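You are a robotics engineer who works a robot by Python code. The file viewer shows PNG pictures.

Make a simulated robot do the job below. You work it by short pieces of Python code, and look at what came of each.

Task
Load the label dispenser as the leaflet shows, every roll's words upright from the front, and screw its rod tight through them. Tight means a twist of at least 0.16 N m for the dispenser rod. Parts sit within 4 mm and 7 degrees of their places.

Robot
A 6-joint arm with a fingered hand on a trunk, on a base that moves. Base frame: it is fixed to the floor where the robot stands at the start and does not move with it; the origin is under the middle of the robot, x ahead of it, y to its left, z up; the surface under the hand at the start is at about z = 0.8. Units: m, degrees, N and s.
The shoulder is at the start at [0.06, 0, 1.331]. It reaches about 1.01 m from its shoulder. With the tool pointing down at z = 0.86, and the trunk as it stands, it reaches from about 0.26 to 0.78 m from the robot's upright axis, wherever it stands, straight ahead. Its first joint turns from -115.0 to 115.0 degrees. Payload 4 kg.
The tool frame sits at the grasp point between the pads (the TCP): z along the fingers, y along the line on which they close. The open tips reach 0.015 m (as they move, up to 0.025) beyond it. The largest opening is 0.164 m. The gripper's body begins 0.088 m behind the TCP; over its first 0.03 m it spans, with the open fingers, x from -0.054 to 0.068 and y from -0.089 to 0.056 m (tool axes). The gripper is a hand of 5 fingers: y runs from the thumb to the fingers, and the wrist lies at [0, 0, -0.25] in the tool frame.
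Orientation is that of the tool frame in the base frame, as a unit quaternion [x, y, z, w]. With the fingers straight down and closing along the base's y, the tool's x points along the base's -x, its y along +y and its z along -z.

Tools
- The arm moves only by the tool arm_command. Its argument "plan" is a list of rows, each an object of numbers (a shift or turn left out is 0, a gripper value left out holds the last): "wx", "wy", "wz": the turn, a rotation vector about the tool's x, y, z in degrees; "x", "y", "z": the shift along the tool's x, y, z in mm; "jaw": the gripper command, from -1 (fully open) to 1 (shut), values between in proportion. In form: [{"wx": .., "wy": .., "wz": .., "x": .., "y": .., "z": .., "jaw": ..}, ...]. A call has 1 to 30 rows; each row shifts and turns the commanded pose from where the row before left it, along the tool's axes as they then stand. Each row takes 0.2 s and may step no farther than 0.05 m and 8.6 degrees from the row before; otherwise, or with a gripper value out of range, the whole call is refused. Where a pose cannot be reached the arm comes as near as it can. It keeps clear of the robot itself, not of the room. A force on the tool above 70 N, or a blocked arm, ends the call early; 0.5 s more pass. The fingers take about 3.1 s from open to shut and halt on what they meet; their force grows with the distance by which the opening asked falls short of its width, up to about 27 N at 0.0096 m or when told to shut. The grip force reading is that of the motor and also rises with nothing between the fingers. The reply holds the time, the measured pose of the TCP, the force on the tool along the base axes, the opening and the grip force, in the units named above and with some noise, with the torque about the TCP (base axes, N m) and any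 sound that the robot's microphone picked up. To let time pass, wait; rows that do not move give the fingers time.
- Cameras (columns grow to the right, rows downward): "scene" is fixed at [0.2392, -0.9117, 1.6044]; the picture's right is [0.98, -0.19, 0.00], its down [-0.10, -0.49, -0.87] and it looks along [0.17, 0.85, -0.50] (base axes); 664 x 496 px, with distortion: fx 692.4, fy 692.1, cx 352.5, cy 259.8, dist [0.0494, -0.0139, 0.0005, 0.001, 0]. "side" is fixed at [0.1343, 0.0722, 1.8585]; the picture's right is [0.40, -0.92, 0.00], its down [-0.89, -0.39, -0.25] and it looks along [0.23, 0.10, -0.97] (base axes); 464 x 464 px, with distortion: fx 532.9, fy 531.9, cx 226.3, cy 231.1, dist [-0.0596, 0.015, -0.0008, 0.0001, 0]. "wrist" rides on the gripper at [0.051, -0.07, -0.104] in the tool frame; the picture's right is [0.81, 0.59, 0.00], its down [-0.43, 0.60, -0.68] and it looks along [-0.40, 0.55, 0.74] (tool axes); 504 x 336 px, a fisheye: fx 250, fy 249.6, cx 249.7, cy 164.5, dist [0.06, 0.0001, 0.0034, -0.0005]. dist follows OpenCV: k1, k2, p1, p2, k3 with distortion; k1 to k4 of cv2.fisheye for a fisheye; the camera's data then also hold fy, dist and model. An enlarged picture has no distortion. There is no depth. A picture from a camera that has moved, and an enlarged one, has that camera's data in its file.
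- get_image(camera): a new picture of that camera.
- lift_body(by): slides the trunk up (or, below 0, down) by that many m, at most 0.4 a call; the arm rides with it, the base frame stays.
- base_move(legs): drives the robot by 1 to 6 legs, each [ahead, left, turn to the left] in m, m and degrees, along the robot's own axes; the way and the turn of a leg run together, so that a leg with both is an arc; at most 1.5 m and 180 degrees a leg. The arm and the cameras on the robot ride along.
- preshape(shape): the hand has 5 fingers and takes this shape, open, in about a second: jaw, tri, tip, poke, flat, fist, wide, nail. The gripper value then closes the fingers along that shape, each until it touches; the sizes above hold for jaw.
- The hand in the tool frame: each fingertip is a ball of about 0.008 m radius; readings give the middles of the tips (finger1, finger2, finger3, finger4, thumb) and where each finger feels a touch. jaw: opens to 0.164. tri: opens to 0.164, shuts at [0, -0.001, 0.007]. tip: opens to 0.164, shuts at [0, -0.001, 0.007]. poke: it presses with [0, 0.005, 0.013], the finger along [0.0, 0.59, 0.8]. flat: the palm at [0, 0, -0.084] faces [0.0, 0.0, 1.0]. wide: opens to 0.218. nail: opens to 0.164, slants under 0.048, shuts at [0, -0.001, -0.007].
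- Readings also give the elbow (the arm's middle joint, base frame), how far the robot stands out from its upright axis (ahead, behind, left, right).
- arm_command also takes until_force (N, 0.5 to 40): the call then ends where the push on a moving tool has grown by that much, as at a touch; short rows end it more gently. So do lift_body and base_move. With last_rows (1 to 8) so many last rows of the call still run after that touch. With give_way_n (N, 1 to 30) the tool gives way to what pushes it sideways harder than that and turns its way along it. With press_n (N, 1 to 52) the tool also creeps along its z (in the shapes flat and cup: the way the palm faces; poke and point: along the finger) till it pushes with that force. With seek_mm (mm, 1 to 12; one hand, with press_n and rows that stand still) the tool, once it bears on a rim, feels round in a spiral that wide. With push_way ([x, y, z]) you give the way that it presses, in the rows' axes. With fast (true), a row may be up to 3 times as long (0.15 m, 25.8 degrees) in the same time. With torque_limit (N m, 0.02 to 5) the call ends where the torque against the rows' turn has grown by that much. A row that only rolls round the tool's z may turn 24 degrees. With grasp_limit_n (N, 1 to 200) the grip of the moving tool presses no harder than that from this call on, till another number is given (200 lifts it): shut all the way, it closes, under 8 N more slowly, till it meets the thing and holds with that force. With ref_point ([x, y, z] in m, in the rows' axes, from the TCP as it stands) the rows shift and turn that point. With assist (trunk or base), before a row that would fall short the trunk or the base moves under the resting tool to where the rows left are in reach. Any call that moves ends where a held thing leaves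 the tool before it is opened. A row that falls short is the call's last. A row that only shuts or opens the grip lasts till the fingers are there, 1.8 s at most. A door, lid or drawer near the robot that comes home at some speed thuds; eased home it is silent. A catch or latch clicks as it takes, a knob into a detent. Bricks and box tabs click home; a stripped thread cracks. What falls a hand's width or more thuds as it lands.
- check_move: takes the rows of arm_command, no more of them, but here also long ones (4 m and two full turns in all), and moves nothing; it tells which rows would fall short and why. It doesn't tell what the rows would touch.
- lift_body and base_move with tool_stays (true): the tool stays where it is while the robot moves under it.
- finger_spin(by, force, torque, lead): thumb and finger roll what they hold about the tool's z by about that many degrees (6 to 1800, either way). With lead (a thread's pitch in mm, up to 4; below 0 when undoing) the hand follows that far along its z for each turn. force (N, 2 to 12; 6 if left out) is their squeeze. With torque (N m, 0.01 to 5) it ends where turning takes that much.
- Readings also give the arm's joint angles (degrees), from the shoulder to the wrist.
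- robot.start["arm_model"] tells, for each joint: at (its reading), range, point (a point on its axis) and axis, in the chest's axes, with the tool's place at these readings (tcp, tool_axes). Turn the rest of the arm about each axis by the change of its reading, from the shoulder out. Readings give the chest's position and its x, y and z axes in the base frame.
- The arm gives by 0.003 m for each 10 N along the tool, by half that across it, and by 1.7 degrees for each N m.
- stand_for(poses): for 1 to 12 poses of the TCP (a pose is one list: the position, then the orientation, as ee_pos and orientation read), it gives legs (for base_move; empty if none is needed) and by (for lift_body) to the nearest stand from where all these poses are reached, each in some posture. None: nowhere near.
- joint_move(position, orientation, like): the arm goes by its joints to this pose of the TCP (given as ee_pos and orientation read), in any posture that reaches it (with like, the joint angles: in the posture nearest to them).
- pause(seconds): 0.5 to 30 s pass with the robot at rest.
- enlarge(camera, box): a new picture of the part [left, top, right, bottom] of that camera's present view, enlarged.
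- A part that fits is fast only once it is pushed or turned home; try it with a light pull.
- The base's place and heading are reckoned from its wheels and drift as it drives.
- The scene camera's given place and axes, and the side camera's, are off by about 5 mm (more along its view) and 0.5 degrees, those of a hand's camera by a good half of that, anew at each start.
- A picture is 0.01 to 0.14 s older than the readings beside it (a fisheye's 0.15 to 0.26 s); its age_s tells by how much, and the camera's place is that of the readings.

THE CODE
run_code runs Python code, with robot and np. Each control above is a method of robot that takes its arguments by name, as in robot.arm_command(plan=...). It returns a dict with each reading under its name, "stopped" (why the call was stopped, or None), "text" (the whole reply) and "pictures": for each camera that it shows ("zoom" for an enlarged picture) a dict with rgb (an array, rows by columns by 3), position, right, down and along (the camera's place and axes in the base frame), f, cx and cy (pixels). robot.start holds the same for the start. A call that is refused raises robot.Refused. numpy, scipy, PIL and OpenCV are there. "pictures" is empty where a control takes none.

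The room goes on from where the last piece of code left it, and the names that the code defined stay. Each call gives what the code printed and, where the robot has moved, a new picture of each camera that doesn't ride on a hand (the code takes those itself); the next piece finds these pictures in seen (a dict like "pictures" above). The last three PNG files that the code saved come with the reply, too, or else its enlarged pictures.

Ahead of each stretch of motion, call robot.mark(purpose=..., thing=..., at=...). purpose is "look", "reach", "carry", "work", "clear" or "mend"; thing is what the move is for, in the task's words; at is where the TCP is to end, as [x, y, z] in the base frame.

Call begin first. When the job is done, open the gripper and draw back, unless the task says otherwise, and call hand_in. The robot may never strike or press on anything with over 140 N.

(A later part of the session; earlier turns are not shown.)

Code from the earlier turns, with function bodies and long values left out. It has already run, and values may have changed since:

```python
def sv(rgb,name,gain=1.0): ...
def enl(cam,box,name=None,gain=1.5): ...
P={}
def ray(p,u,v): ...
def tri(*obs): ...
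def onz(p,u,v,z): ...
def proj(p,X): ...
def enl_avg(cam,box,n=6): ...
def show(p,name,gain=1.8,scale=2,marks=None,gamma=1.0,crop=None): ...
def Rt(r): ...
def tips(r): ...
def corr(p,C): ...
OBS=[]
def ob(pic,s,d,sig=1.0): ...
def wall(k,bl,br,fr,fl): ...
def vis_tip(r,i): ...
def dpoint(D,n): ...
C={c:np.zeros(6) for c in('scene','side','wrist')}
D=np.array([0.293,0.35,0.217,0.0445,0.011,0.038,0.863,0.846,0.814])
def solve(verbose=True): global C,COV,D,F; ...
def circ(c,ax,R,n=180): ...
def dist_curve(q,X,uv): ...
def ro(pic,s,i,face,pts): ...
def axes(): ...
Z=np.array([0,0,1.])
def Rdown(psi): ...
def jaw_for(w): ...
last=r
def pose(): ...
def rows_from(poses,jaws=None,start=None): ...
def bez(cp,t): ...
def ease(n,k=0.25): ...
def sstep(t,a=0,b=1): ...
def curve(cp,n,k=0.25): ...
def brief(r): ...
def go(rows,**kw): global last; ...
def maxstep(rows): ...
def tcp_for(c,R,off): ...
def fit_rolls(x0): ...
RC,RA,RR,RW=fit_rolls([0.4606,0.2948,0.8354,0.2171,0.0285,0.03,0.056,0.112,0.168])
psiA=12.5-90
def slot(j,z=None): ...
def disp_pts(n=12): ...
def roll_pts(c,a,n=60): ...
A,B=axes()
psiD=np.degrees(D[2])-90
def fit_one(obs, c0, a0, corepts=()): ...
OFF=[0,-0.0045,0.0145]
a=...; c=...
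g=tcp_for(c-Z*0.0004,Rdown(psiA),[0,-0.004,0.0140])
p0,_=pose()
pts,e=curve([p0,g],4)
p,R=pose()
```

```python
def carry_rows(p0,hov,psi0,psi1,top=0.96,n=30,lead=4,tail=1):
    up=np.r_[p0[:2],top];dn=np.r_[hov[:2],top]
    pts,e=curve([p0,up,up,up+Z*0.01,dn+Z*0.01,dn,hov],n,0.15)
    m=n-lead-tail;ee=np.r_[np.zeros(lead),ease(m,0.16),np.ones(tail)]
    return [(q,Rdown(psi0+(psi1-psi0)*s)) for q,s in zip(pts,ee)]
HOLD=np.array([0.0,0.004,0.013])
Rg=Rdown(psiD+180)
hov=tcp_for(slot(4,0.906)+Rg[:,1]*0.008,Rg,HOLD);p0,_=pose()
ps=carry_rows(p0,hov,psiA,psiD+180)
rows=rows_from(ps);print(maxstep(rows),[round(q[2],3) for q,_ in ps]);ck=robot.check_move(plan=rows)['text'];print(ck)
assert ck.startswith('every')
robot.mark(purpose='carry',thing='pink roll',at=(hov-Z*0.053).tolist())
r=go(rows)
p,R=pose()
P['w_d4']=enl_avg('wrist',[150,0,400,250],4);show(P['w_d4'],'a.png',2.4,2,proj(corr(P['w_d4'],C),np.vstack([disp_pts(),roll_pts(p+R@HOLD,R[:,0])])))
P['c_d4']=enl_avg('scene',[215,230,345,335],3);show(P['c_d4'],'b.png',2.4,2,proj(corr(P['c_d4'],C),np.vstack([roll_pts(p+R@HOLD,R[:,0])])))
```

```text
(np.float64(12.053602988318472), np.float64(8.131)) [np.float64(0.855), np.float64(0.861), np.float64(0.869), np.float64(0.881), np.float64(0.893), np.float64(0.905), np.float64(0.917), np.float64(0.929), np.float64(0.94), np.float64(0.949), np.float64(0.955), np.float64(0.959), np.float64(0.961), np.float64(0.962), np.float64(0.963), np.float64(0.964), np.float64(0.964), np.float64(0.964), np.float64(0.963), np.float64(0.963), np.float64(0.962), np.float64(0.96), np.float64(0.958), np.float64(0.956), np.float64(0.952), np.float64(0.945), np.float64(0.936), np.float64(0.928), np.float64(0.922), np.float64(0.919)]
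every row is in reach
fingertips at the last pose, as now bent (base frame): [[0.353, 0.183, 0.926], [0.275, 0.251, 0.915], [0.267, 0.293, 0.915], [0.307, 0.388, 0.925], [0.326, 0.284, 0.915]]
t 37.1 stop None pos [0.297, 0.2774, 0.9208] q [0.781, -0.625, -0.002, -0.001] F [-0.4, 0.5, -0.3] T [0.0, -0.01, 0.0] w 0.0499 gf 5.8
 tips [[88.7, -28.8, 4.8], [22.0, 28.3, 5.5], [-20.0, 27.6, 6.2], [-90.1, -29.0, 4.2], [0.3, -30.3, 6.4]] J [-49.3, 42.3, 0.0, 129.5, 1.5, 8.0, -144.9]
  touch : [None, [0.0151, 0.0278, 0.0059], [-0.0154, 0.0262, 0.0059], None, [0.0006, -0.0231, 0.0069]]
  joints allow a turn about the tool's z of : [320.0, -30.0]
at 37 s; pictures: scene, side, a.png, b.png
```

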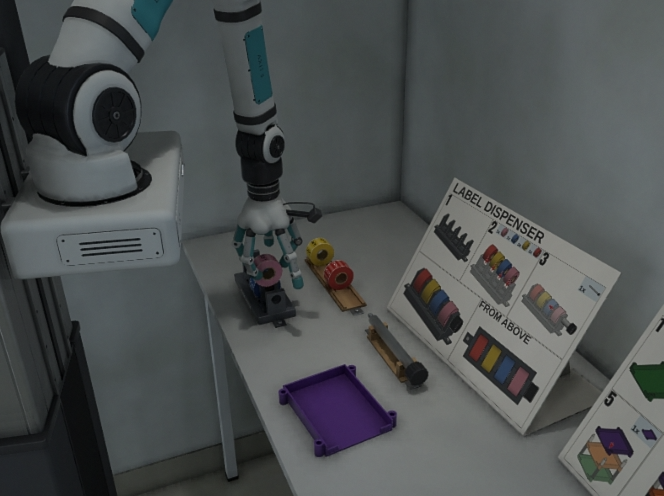

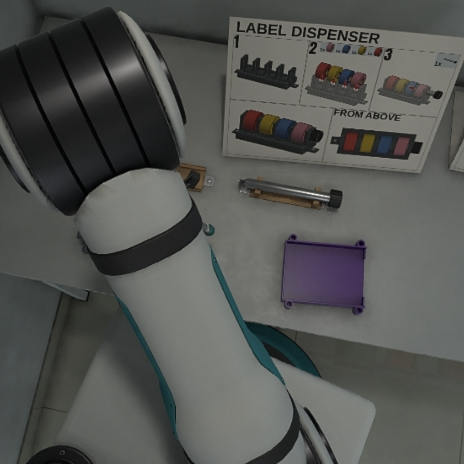

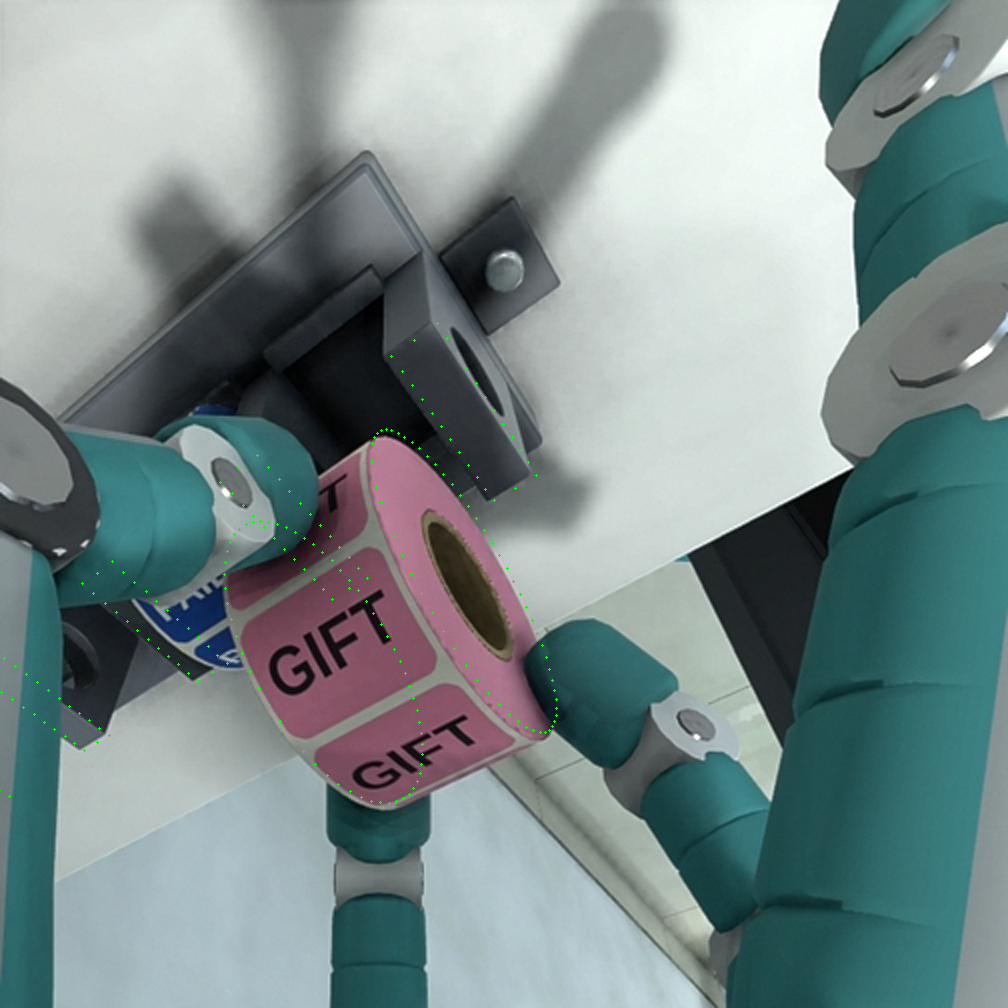

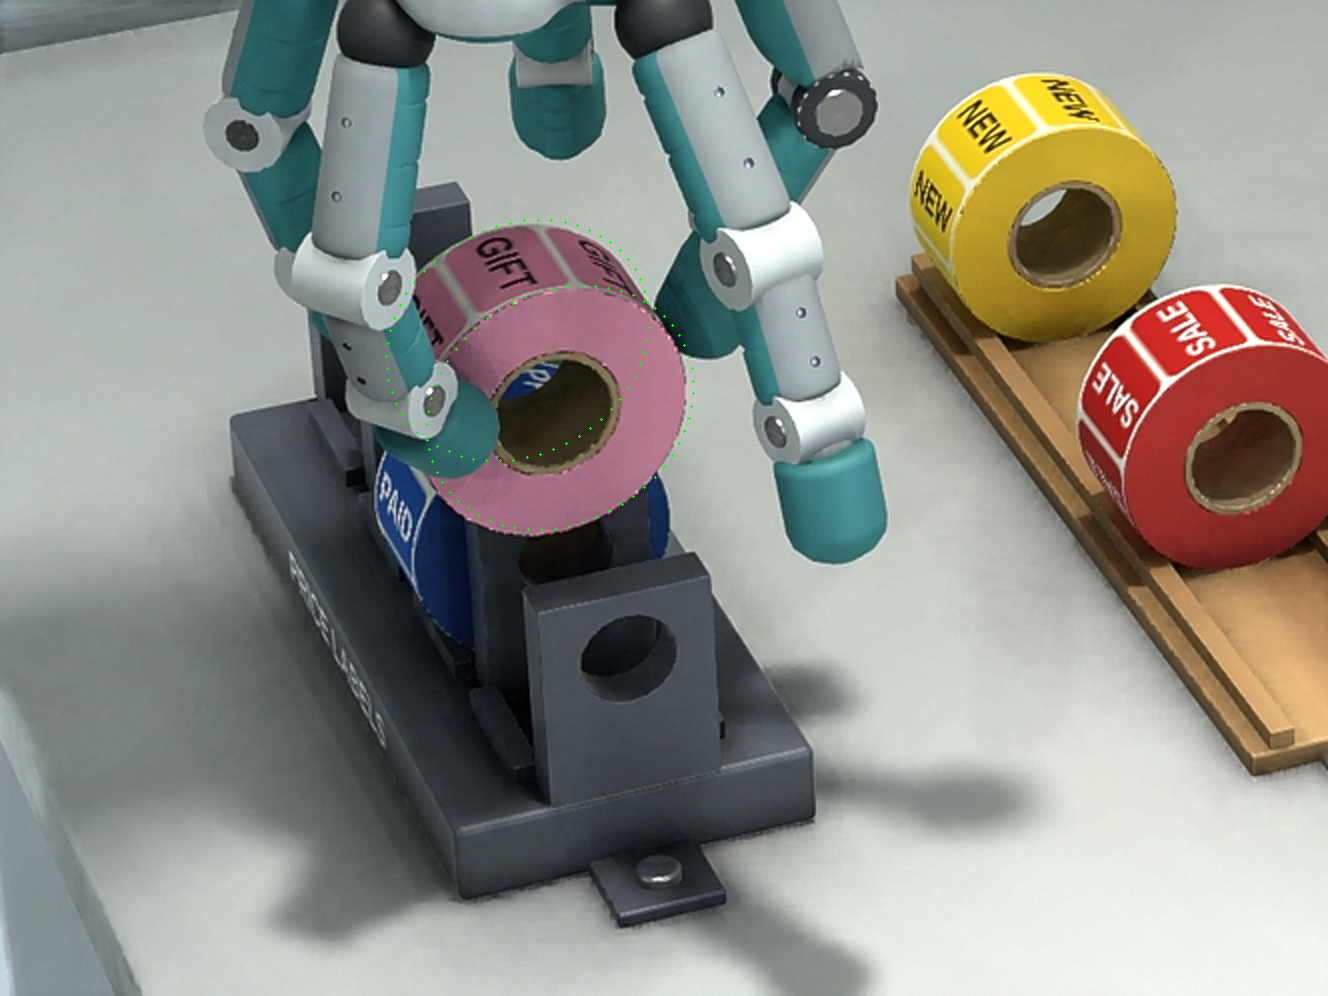

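```python
ob('w_d4',2,{'D:w5bl':(384,360),'D:w5br':(433,320),'D:w5fr':(530,475),'D:w5fl':(487,500),'dscrew':(505,271),'D:w3fl':(78,750),'D:w3fr':(104,735),'D:w4fl':(191,680),'D:u5b':(422,252)},0.8)
ob('w_d2',2,{'D:w2fl':(777,257),'D:w2fr':(686,318),'D:w3fl':(436,473),'D:w3fr':(378,513),'D:w3bl':(573,650),'D:w4fr':(156,660),'D:w4br':(305,785),'D:w5bl':(177,850),'D:w5br':(142,869)},1.0)
solve();A,B=axes()
P['w_d4b']=enl_avg('wrist',[195,85,325,215],3);show(P['w_d4b'],'a.png',2.0,2)
```

```text
cost 752.9948105420281 128
{'scene': array([ 2.8668,  2.2647,  1.1732,  0.0966, -0.4341, -0.1922]), 'side': array([ 1.9796,  1.4154,  1.3535, -0.229 ,  0.0914,  0.2356]), 'wrist': array([ 0.9384, -0.4745,  3.6351,  0.3347,  0.0783,  0.1527])}
D [0.2865 0.343  0.218  0.0441 0.0103 0.0373 0.868  0.8523 0.82  ] 12.490594654104926 sd [0.3856 0.3203 1.6335 0.0771 0.0932 0.1077 0.7816 0.8227 0.8606]
blue [0.4639 0.2807 0.8356] [0.4 0.5 0.9]
dscrew [0.3092 0.2395 0.8071] [0.4 0.4 0.9]
knob [ 0.5289 -0.0117  0.8334] [0.6 0.7 1.1]
lbl [0.5379 0.2435 0.8119] [0.6 0.5 1. ]
lc1 [0.5999 0.0526 0.8125] [0.6 0.7 1.1]
lc2 [0.6006 0.051  0.8121] [0.6 0.7 1.1]
pfl [0.4781 0.1494 0.833 ] [0.5 0.6 1. ]
pfr [0.504 0.032 0.833] [0.5 0.6 0.9]
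rscrew [0.4699 0.253  0.8059] [0.4 0.4 0.9]
rtip [0.4838 0.1931 0.8328] [0.4 0.4 0.8]
sock [0.4205 0.0475 0.824 ] [0.5 0.6 1. ]
[('w_o', 'knob', [-2.1, -1.4]), ('c_h1', 't1_3', [-0.0, 2.0]), ('w_d1', 'D:w2fl', [-0.0, -2.5]), ('w_d1', 'D:w3br', [-1.0, 1.8]), ('w_d1', 'rtip', [2.3, -0.6]), ('w_d4', 'D:w5br', [-3.0, 2.4]), ('w_d4', 'D:w5fl', [-0.3, 2.6]), ('w_d4', 'D:w3fl', [68.0, -39.6]), ('w_d4', 'D:w3fr', [70.3, -41.5]), ('w_d4', 'D:w4fl', [82.3, -47.6]), ('w_d2', 'D:w3fl', [2.7, 0.7])]
at 37 s; pictures: a.png
```

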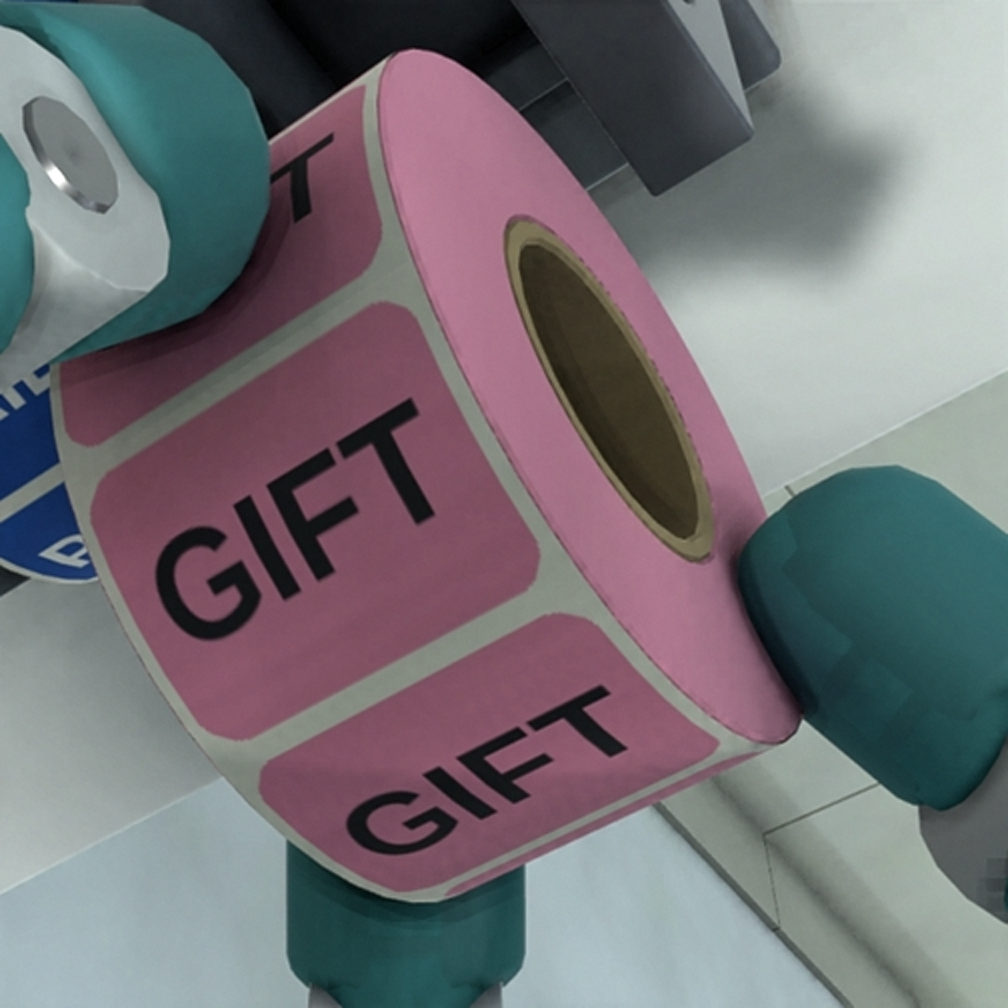

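```python
ren={'D:w3fl':'D:w2fl','D:w3fr':'D:w2fr','D:w4fl':'D:w3fl'}
OBS[:]=[(o[0],ren.get(o[1],o[1]) if o[0]=='w_d4' else o[1],*o[2:]) for o in OBS]
solve();A,B=axes()
print([robot.enlarge(camera='wrist',box=[195,85,325,215])['pictures']['zoom']['position'] for _ in range(3)],P['w_d4']['position'],P['w_d4b']['position'])
p,R=pose()
c,a=fit_one([('w_d4b',2,1,[(413,50),(381,130),(413,262),(500,455),(603,612),(722,728),(785,738),(765,505),(690,335),(590,190),(500,95)]),('w_d4b',2,-1,[(51,400),(85,550),(160,695),(280,830),(400,899)])],p+R@HOLD,R[:,0],[('w_d4b',2,1,(613,387))])
print('in hand',R.T@(c-p),R.T@a,'vs slot',(c-slot(4))@np.c_[A,B,Z],'axis',a@np.c_[A,B,Z])
print((tips(last)-slot(4))@np.c_[A,B,Z])
show(P['w_d4b'],'a.png',2.0,1,proj(corr(P['w_d4b'],C),roll_pts(c,a)))
```

```text
cost 59.35055404905265 128
{'scene': array([ 2.9195,  2.3246,  0.0159,  0.0953, -0.4466, -0.2526]), 'side': array([ 0.9021,  1.8614,  0.3793, -0.2206,  0.1499,  0.1974]), 'wrist': array([ 0.9037, -0.5893,  2.6817,  0.2714,  0.0397,  0.0827])}
D [0.286  0.3431 0.2189 0.0441 0.0103 0.0374 0.8677 0.8519 0.8196] 12.539601374108681 sd [0.2739 0.2711 1.5885 0.0721 0.0914 0.1027 0.7708 0.812  0.8479]
blue [0.4636 0.2807 0.8355] [0.4 0.5 0.9]
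dscrew [0.3088 0.2397 0.8066] [0.3 0.4 0.9]
knob [ 0.5289 -0.012   0.8334] [0.6 0.7 1. ]
lbl [0.5378 0.2434 0.8121] [0.6 0.5 1. ]
lc1 [0.6    0.0525 0.8126] [0.6 0.7 1.1]
lc2 [0.6007 0.0509 0.8122] [0.6 0.7 1.1]
pfl [0.478  0.1493 0.8329] [0.4 0.6 1. ]
pfr [0.504  0.0318 0.8329] [0.5 0.6 0.9]
rscrew [0.4697 0.2529 0.8058] [0.3 0.4 0.8]
rtip [0.4836 0.1929 0.8329] [0.4 0.4 0.8]
sock [0.4204 0.0472 0.8239] [0.5 0.6 1. ]
[('w_o', 'knob', [-2.0, -1.4]), ('w_d1', 'D:w2fl', [-0.4, -2.2]), ('w_d1', 'D:w5br', [2.0, 0.6]), ('w_d1', 'rtip', [2.2, -0.7]), ('w_d4', 'D:w5bl', [0.3, -2.2]), ('w_d4', 'D:w5br', [-1.7, 1.8]), ('w_d2', 'D:w3fl', [2.7, 0.6])]
[array([0.3756, 0.2438, 1.0231]), array([0.3756, 0.2438, 1.0231]), array([0.3756, 0.2438, 1.0231])] [0.3756 0.2438 1.0231] [0.3756 0.2438 1.0231]
res [ 0.8  0.2 -0.5  0.2  0.5  0.7  0.7 -0.5  1.9 -0.2 -1.3 -0.1 -0.1 -0.6 -2.1  1.5  0.5  1.5 -0.2  0.4]
in hand [-0.0007  0.0058  0.0137] [ 0.9997 -0.0091 -0.0208] vs slot [ 0.0004 -0.0094  0.0552] axis [-0.9998  0.0113  0.0164]
[[-0.089   0.0254  0.0637]
 [-0.0224 -0.0318  0.0633]
 [ 0.0196 -0.0312  0.0628]
 [ 0.0898  0.0252  0.0651]
 [-0.0006  0.0267  0.0625]]
at 37 s; pictures: a.png
```

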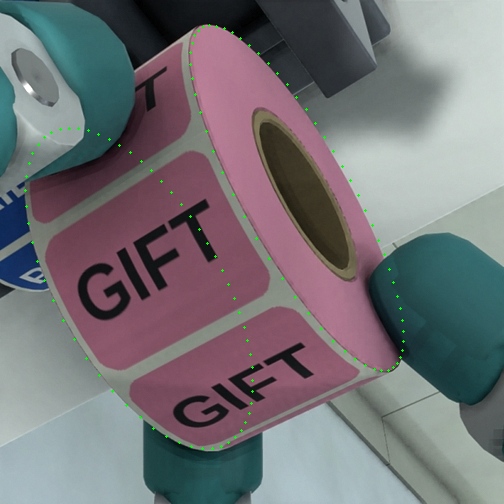

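```python
p0,R=pose();Rg=Rdown(np.degrees(D[2])+90)
g=p0+A*(-0.0010)+B*0.0015;g[2]=p0[2]-(c[2]-0.8505)
zs=list(p0[2]-np.array([.006,.016,.026,.036,.044,.049,.052]))+[g[2]]
rows=rows_from([(np.r_[g[:2],z],Rg) for z in zs]);print(zs)
r=go(rows,until_force=2.5)
HOLD=R.T@(c-p0)
p,R=pose();print('roll',(p+R@HOLD-slot(4))@np.c_[A,B,Z])
P['w_d5']=enl_avg('wrist',[150,0,400,250],3);show(P['w_d5'],'a.png',2.4,2,proj(corr(P['w_d5'],C),np.vstack([disp_pts(),roll_pts(p+R@HOLD,R[:,0])])))
P['c_d5']=enl_avg('scene',[215,240,335,330],3);show(P['c_d5'],'b.png',2.4,2,proj(corr(P['c_d5'],C),np.vstack([roll_pts(slot(4,0.8483),A)])))
```

```text
[np.float64(0.9148), np.float64(0.9047999999999999), np.float64(0.8947999999999999), np.float64(0.8847999999999999), np.float64(0.8767999999999999), np.float64(0.8717999999999999), np.float64(0.8687999999999999), np.float64(0.8641480537869253)]
t 39.9 stop None pos [0.2986, 0.2775, 0.8649] q [0.781, -0.625, -0.001, -0.001] F [0.3, 0.0, 1.3] T [-0.01, 0.04, 0.01] w 0.0499 gf 6.0
 tips [[88.7, -28.8, 4.8], [22.0, 28.3, 5.5], [-20.0, 27.6, 6.2], [-90.1, -29.0, 4.2], [0.3, -30.3, 6.4]] J [-49.1, 52.2, 0.0, 124.8, 3.6, 2.8, -147.2]
  touch : [None, [0.0141, 0.0275, 0.0056], [-0.0146, 0.0275, 0.0064], None, [-0.0002, -0.0228, 0.0065]]
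  joints allow a turn about the tool's z of : [320.0, -40.0]
roll [ 0.0001 -0.0078 -0.0007]
at 40 s; pictures: scene, side, a.png, b.png
```

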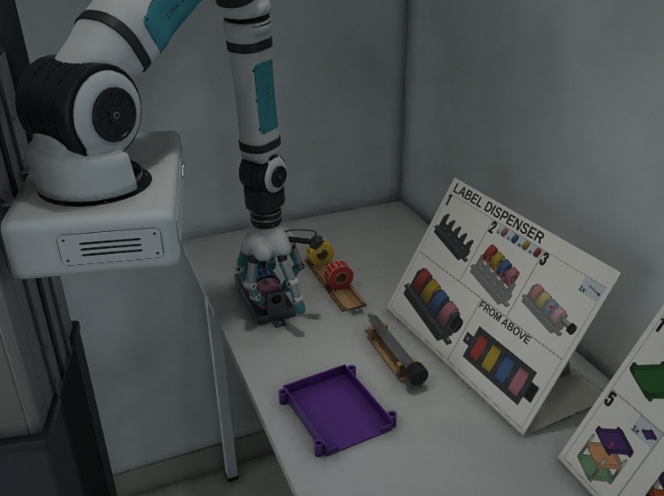

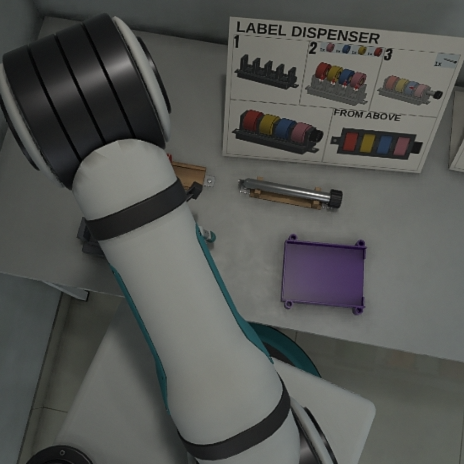

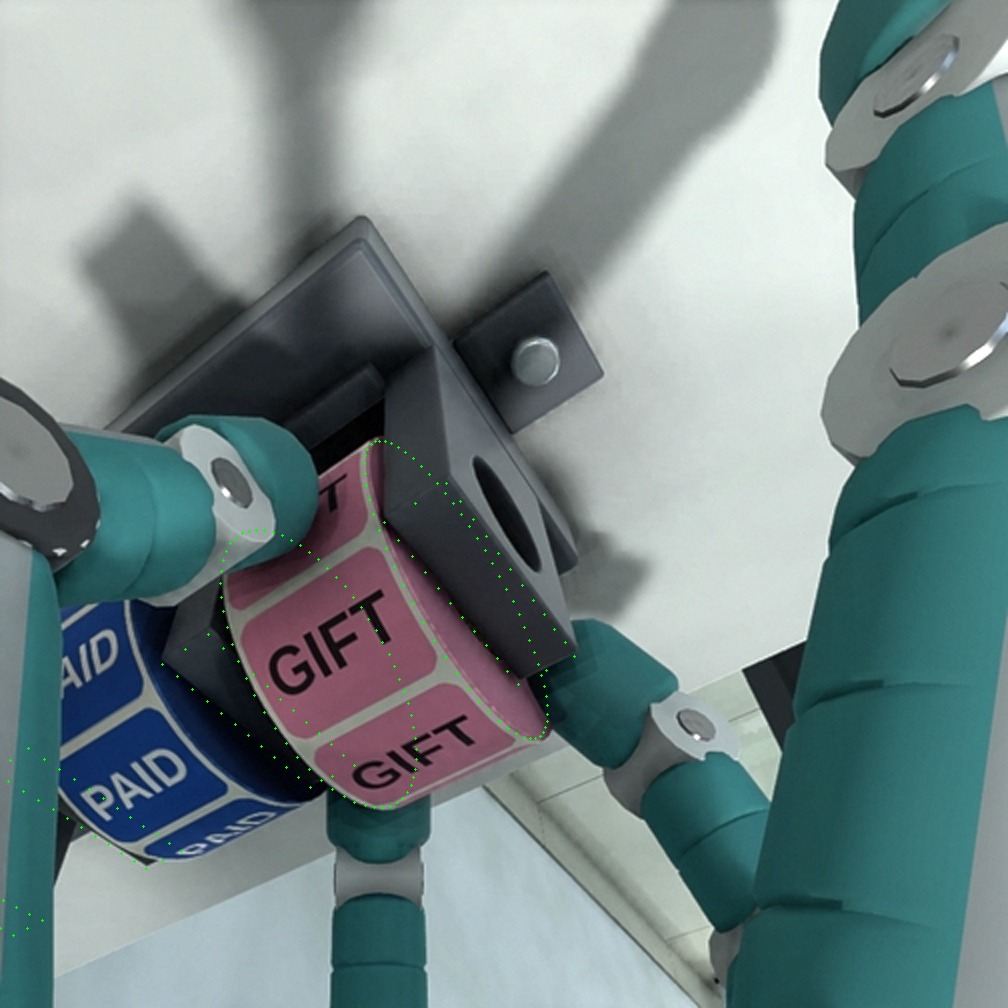

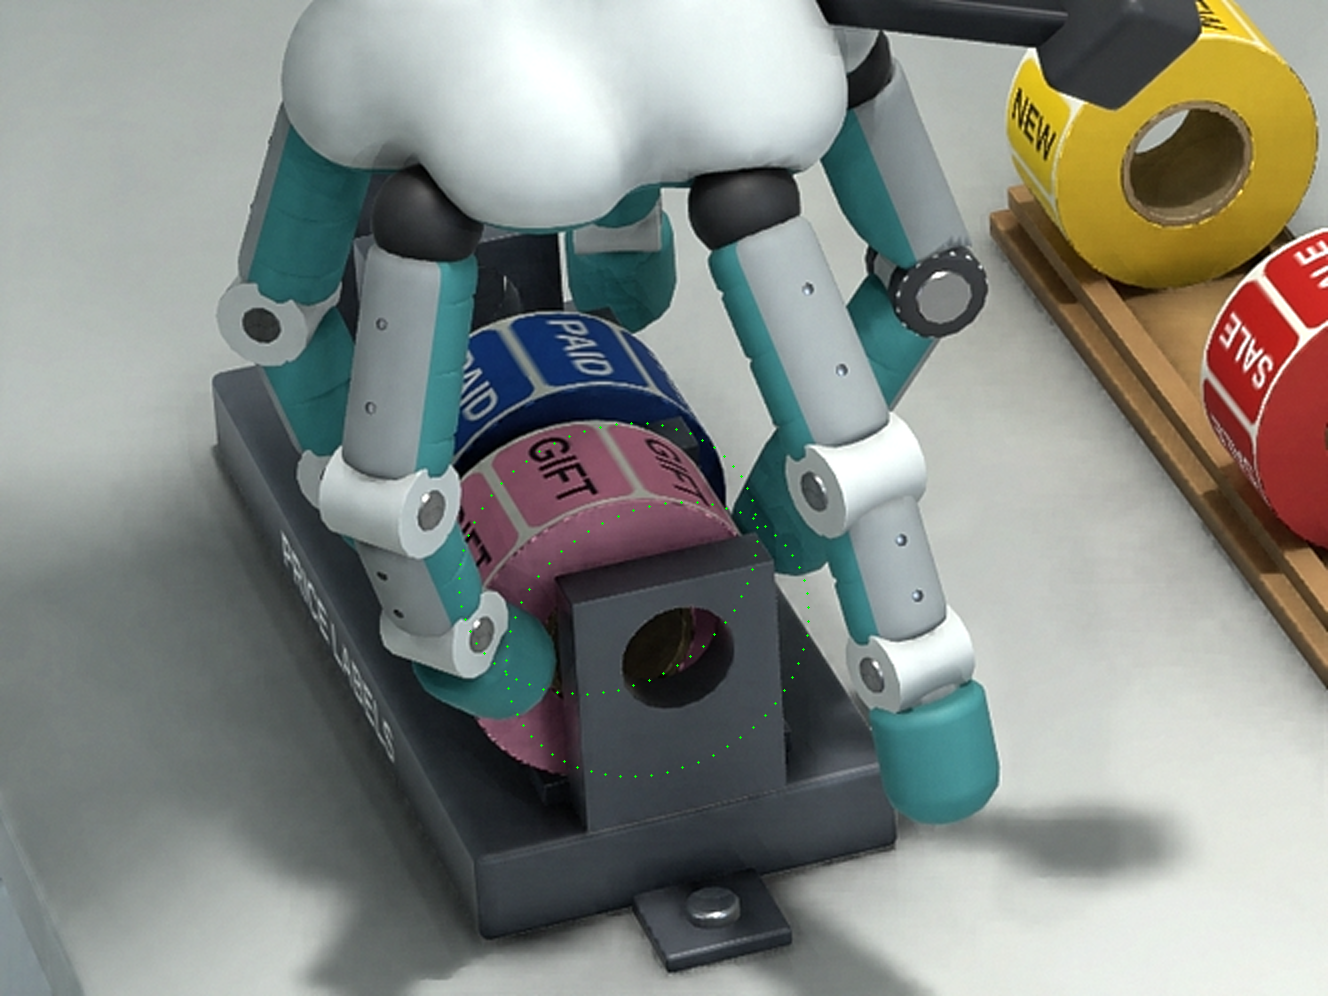

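```python
p0,_=pose()
robot.mark(purpose='clear',thing='pink roll',at=(p0+Z*0.05).tolist())
r=go([{'jaw':jaw_for(0.076)}],grasp_limit_n=200)
RC,RA,RR,RW=fit_rolls([0.4606,0.2948,0.8354,0.2171,0.0285,0.03,0.056,0.112,0.168]);print(np.array(RC))
psiD=np.degrees(D[2])-90;psiA=psiD;psiB=psiA+180
OFF=[0,-0.005,0.017]
g=tcp_for(RC[3]+A*0.0005,Rdown(psiB),OFF);p0,_=pose()
pts,e=curve([p0,p0+Z*0.09,p0+Z*0.09,g+Z*0.11,g+Z*0.10,g+Z*0.05,g],19,0.3)
rows=rows_from([(q,Rdown(psiB)) for q in pts],[jaw_for(0.076) if s<0.2 else jaw_for(0.088) for s in e]);print(maxstep(rows))
robot.mark(purpose='reach',thing='yellow roll',at=g.tolist())
r=go(rows);print(g)
P['w_g4']=enl_avg('wrist',[170,60,350,240],3);show(P['w_g4'],'a.png',2.2,2,proj(corr(P['w_g4'],C),np.vstack([roll_pts(c,RA) for c in (RC[1],RC[3])])))
P['c_d6']=enl_avg('scene',[225,215,375,330],3);show(P['c_d6'],'b.png',2.4,2,proj(corr(P['c_d6'],C),np.vstack([roll_pts(slot(j,0.8483),A) for j in(3,4)])))
```

```text
t 41.6 stop None pos [0.2985, 0.2774, 0.8649] q [0.781, -0.625, -0.001, -0.001] F [0.0, -0.1, 0.1] T [-0.01, -0.01, -0.01] w 0.0759 gf 0.0
 tips [[112.8, -36.5, -10.8], [26.4, 36.6, 7.4], [-27.0, 37.3, 7.6], [-112.0, -36.2, -10.5], [0.5, -45.4, 6.0]] J [-49.1, 52.2, 0.0, 124.8, 3.6, 2.8, -147.2]
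  mean force : [0.03, 0.03, 0.15]
  joints allow a turn about the tool's z of : [320.0, -40.0]
[0.4606 0.2953 0.8351 0.2167 0.0287 0.0298 0.0565 0.1125 0.1682] 12.41386857655833 3.536330173857369
[[0.4606 0.2953 0.8351]
 [0.4485 0.3505 0.8351]
 [0.4364 0.4052 0.8351]
 [0.4244 0.4596 0.8351]]
(np.float64(22.948239017406106), np.float64(0.2034059979449967))
t 45.9 stop None pos [0.4212, 0.4584, 0.8516] q [0.781, -0.625, 0.001, 0.004] F [0.9, 0.4, 0.2] T [0.01, 0.03, 0.01] w 0.0879 gf 0.0
 tips [[112.6, -37.3, -11.0], [30.0, 42.3, 6.1], [-30.6, 41.9, 5.4], [-112.4, -36.0, -10.7], [0.1, -51.8, 6.9]] J [-51.8, 67.6, 0.0, 81.7, -0.1, 31.1, -140.8]
  joints allow a turn about the tool's z of : [310.0, -30.0]
[0.4194 0.459  0.8521]
at 46 s; pictures: scene, side, a.png, b.png
```

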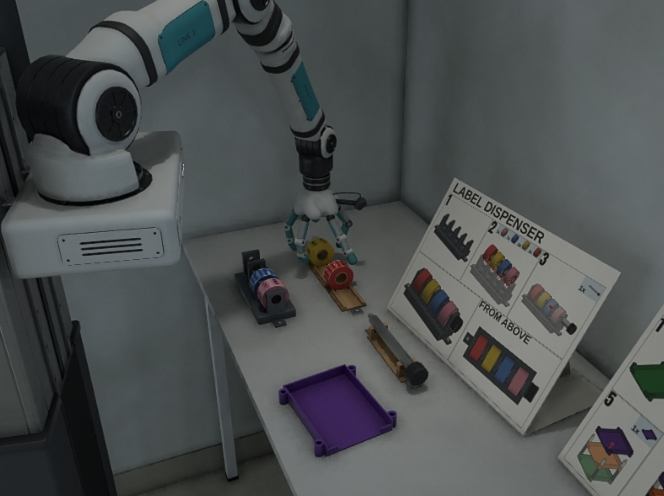

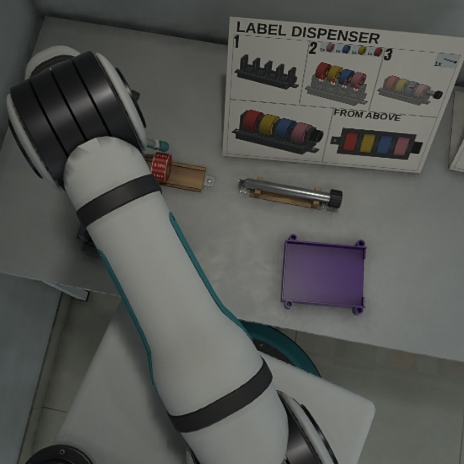

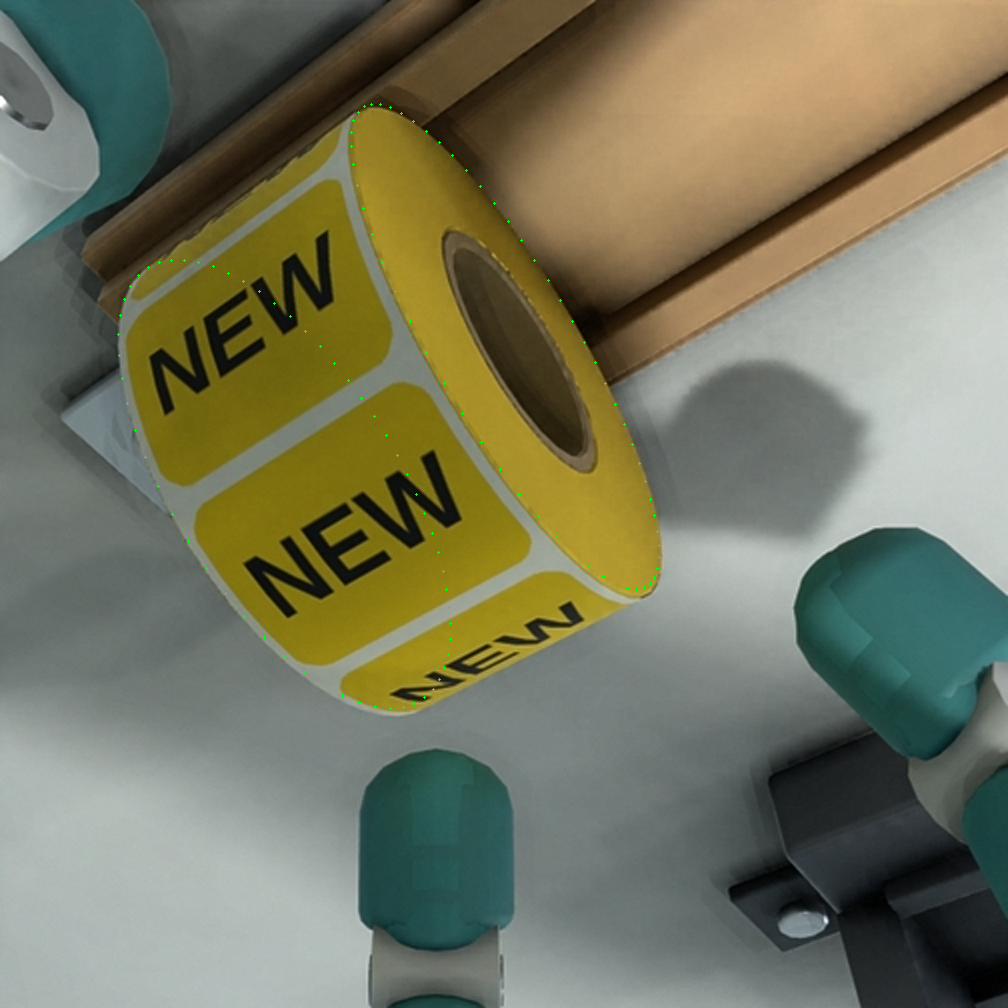

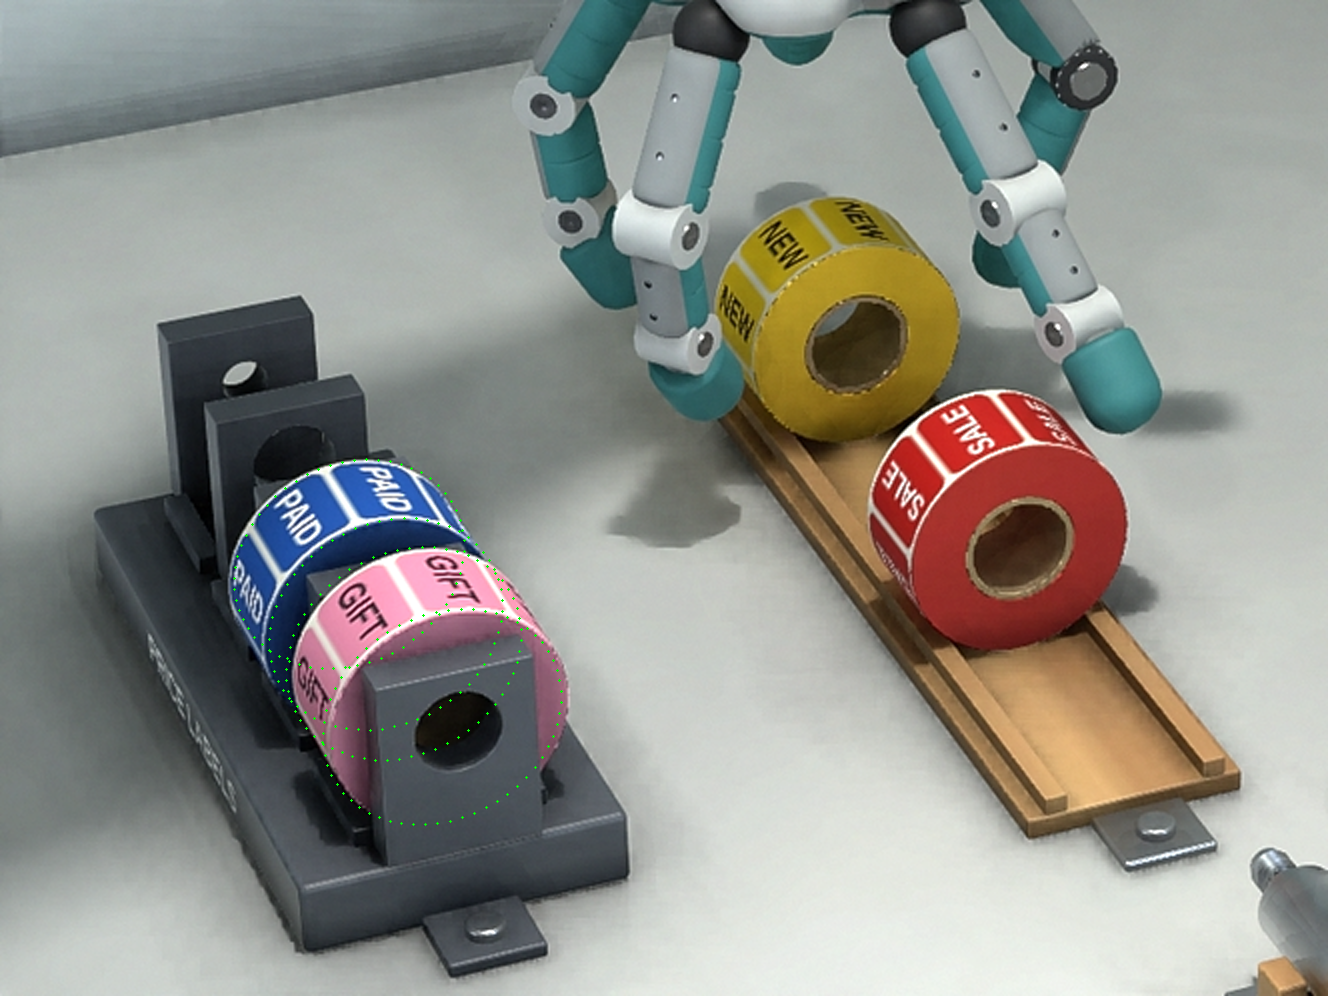

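```python
p,R=pose();d=R.T@(g-p)*1e3;print(d)
r=go([{'x':float(d[0]),'y':float(d[1])},{'jaw':1.0}],grasp_limit_n=8)
P['w_g4']=enl_avg('wrist',[170,60,350,240],3);show(P['w_g4'],'a.png',2.2,2,proj(corr(P['w_g4'],C),np.vstack([roll_pts(c,RA) for c in (RC[1],RC[3])])))
```

```text
[-1.001   1.5771 -0.5049]
t 48.0 stop None pos [0.4173, 0.4592, 0.8498] q [0.781, -0.625, 0.001, 0.004] F [0.0, -0.1, 0.8] T [0.01, 0.0, 0.0] w 0.0587 gf 8.4
 tips [[112.2, -37.3, -10.4], [19.1, 26.8, 5.7], [-19.0, 26.6, 6.8], [-112.4, -36.0, -10.7], [0.3, -41.2, 6.2]] J [-52.0, 67.5, 0.0, 81.8, -0.1, 31.0, -140.6]
  touch : [None, [0.0167, 0.0199, 0.0087], [-0.0138, 0.0214, 0.0078], None, [-0.0002, -0.0344, 0.0078]]
  joints allow a turn about the tool's z of : [310.0, -30.0]
at 48 s; pictures: scene, side, a.png
```

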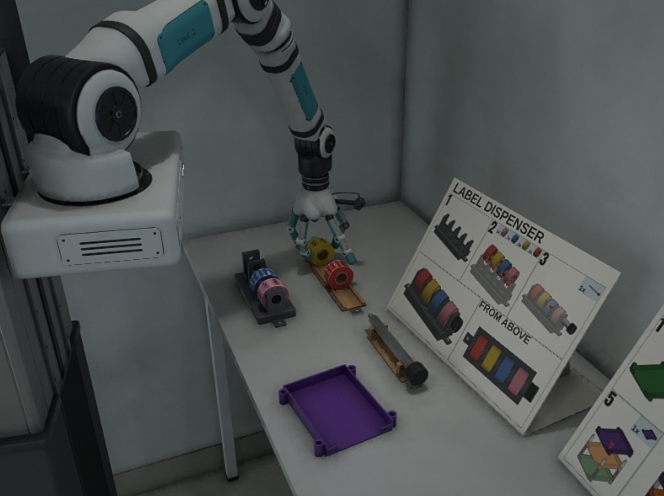

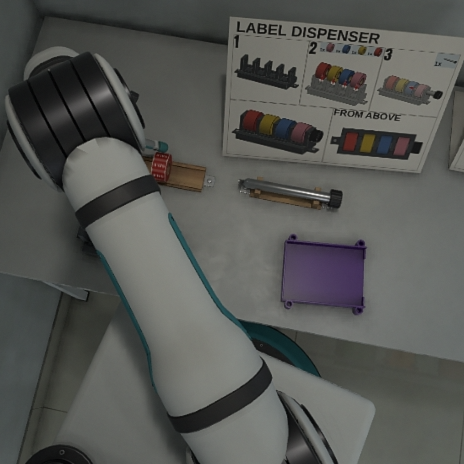

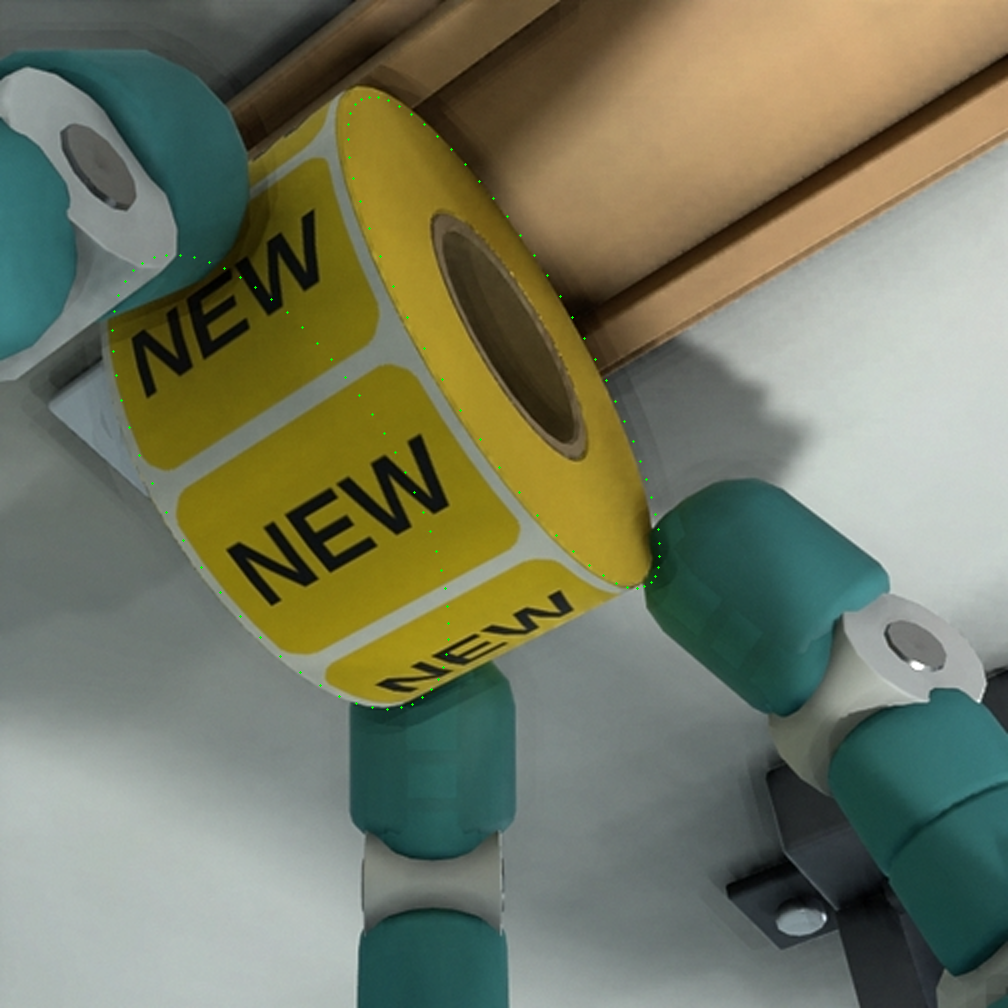

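```python
HOLD=np.array([0.0,-0.007,0.0147])
Rg=Rdown(psiB)
hov=tcp_for(slot(2,0.906)-Rg[:,1]*0.002,Rg,HOLD);p0,_=pose()
pts,e=curve([p0,p0+Z*0.10,p0+Z*0.11,hov+Z*0.05,hov+Z*0.04,hov],15)
rows=rows_from([(q,Rg) for q in pts]);print(maxstep(rows))
robot.mark(purpose='carry',thing='yellow roll',at=(hov-Z*0.055).tolist())
r=go(rows)
p,R=pose()
P['w_d6']=enl_avg('wrist',[150,0,400,250],4);show(P['w_d6'],'a.png',2.2,2,proj(corr(P['w_d6'],C),np.vstack([disp_pts()])))
P['w_d6b']=enl_avg('wrist',[185,70,315,200],3);show(P['w_d6b'],'b.png',2.0,2,proj(corr(P['w_d6b'],C),roll_pts(p+R@HOLD,R[:,0])))
print((tips(last)-slot(2))@np.c_[A,B,Z])
```

```text
(np.float64(21.75356143255628), np.float64(0.4881608341520241))
t 51.5 stop None pos [0.2783, 0.3637, 0.9211] q [0.778, -0.629, 0.004, -0.001] F [-0.6, -0.1, -1.1] T [-0.03, 0.01, -0.01] w 0.0564 gf 8.2
 tips [[89.9, -28.6, 5.0], [19.1, 26.8, 5.7], [-17.6, 25.2, 5.6], [-89.6, -29.2, 4.7], [0.3, -40.6, 5.4]] J [-59.3, 45.1, 0.0, 119.7, -1.1, 15.0, -131.7]
  touch : [None, [0.0163, 0.0209, 0.0075], [-0.0141, 0.0213, 0.0075], None, [0.0002, -0.0342, 0.0082]]
  joints allow a turn about the tool's z of : [300.0, -40.0]
[[-0.0904  0.0248  0.0648]
 [-0.0191 -0.03    0.0634]
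 [ 0.0175 -0.0281  0.0633]
 [ 0.0891  0.0269  0.0642]
 [-0.0009  0.0376  0.0641]]
at 51 s; pictures: scene, side, a.png, b.png
```

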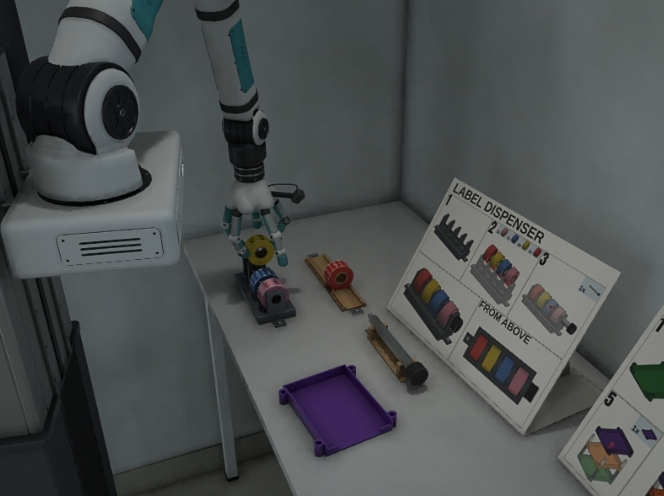

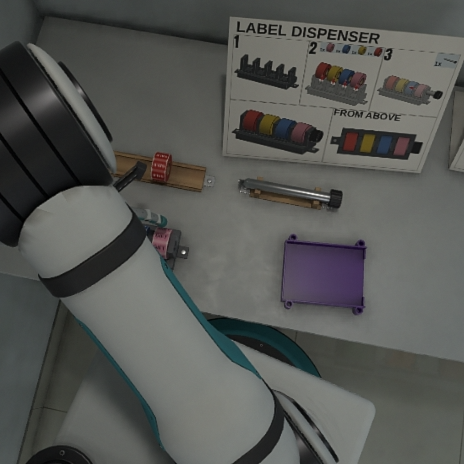

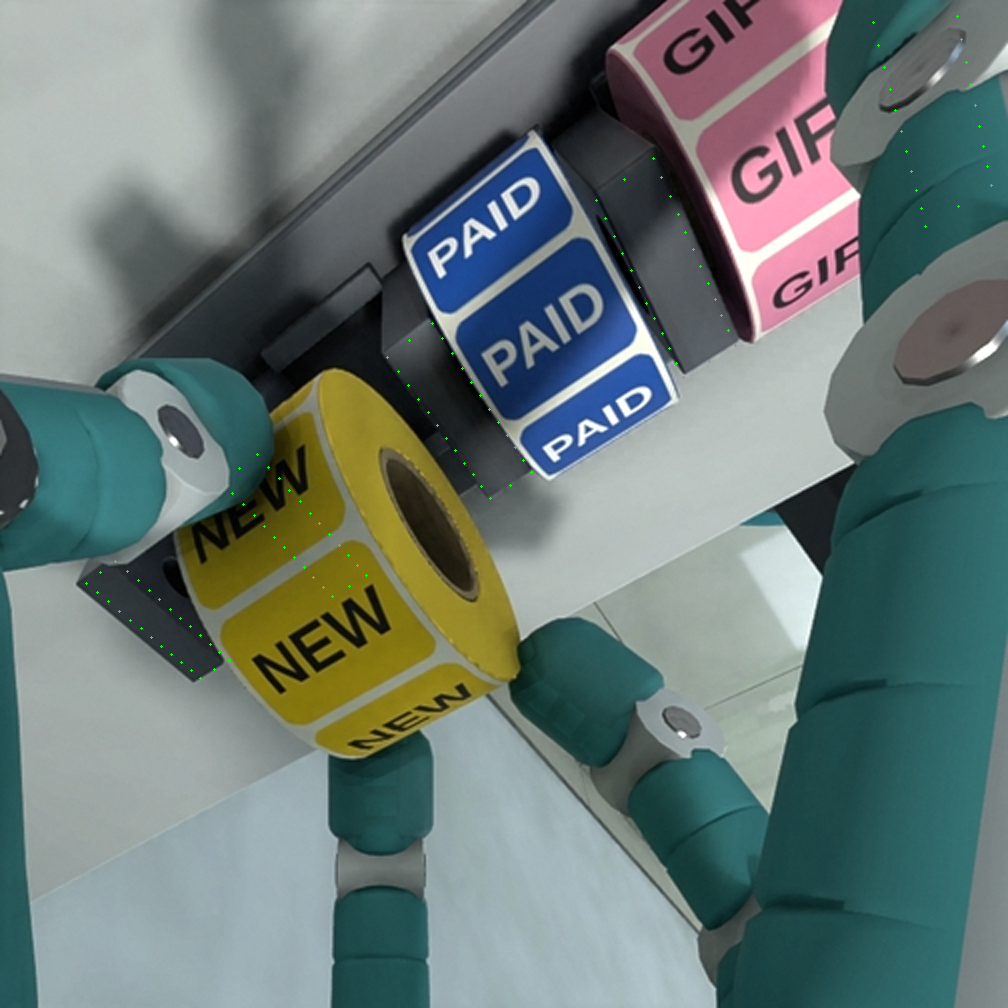

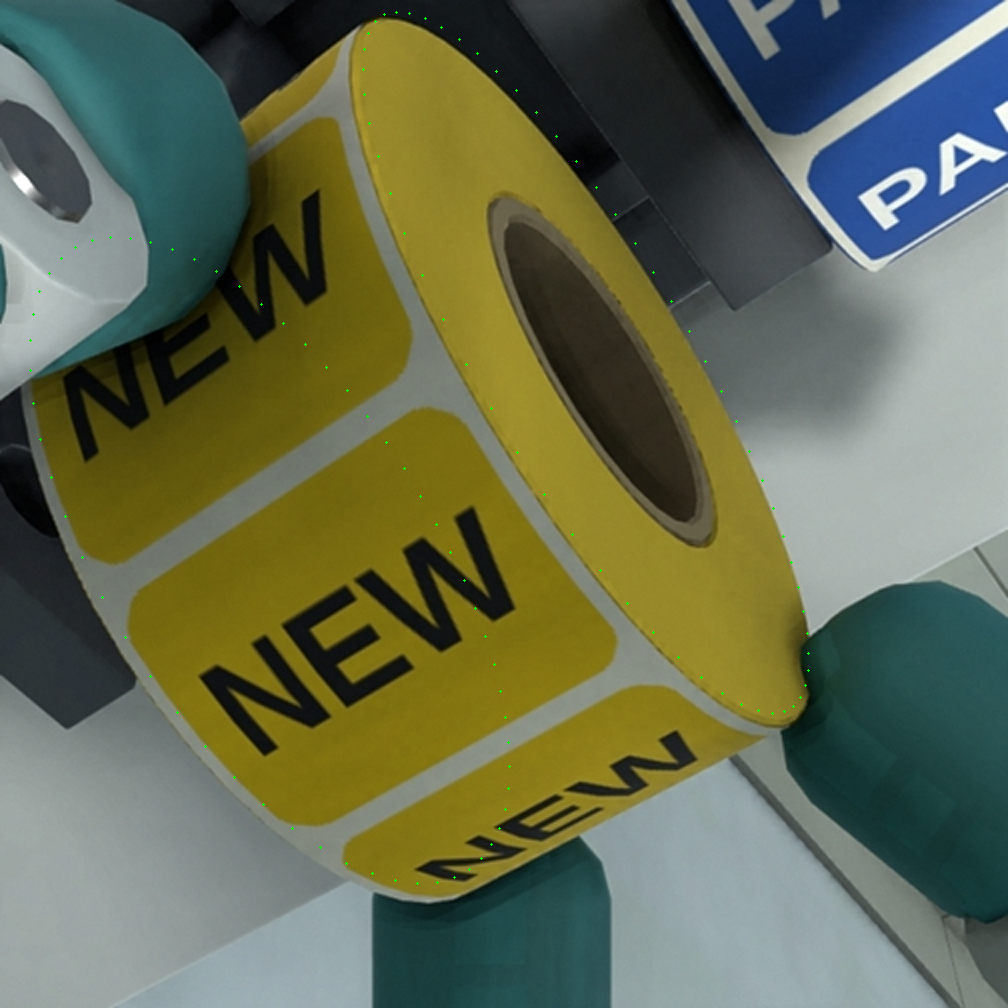

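```python
p0,R=pose()
c,a=fit_one([('w_d6b',2,1,[(385,17),(352,90),(378,212),(455,380),(570,555),(690,680),(775,726),(807,660),(745,440),(640,262),(500,90)]),('w_d6b',2,-1,[(23,400),(60,535),(135,680),(250,810),(400,901)])],p0+R@HOLD,R[:,0],[('w_d6b',2,1,(602,370))])
HOLD=R.T@(c-p0);print('in hand',HOLD,R.T@a,'vs slot',(c-slot(2))@np.c_[A,B,Z],'axis',a@np.c_[A,B,Z])
```

```text
res [ 2.2 -0.8  0.5  0.6  0.2 -1.1  2.  -0.9  1.6 -0.3 -0.7 -0.5 -1.2  0.3 -0.7  3.3  0.9  0.4 -0.3  0. ]
in hand [-0.0004 -0.007   0.0136] [ 0.9999 -0.0141 -0.0015] vs slot [0.     0.004  0.0556] axis [-1.      0.0062  0.0066]
at 51 s; pictures: none, as the robot has not moved
```

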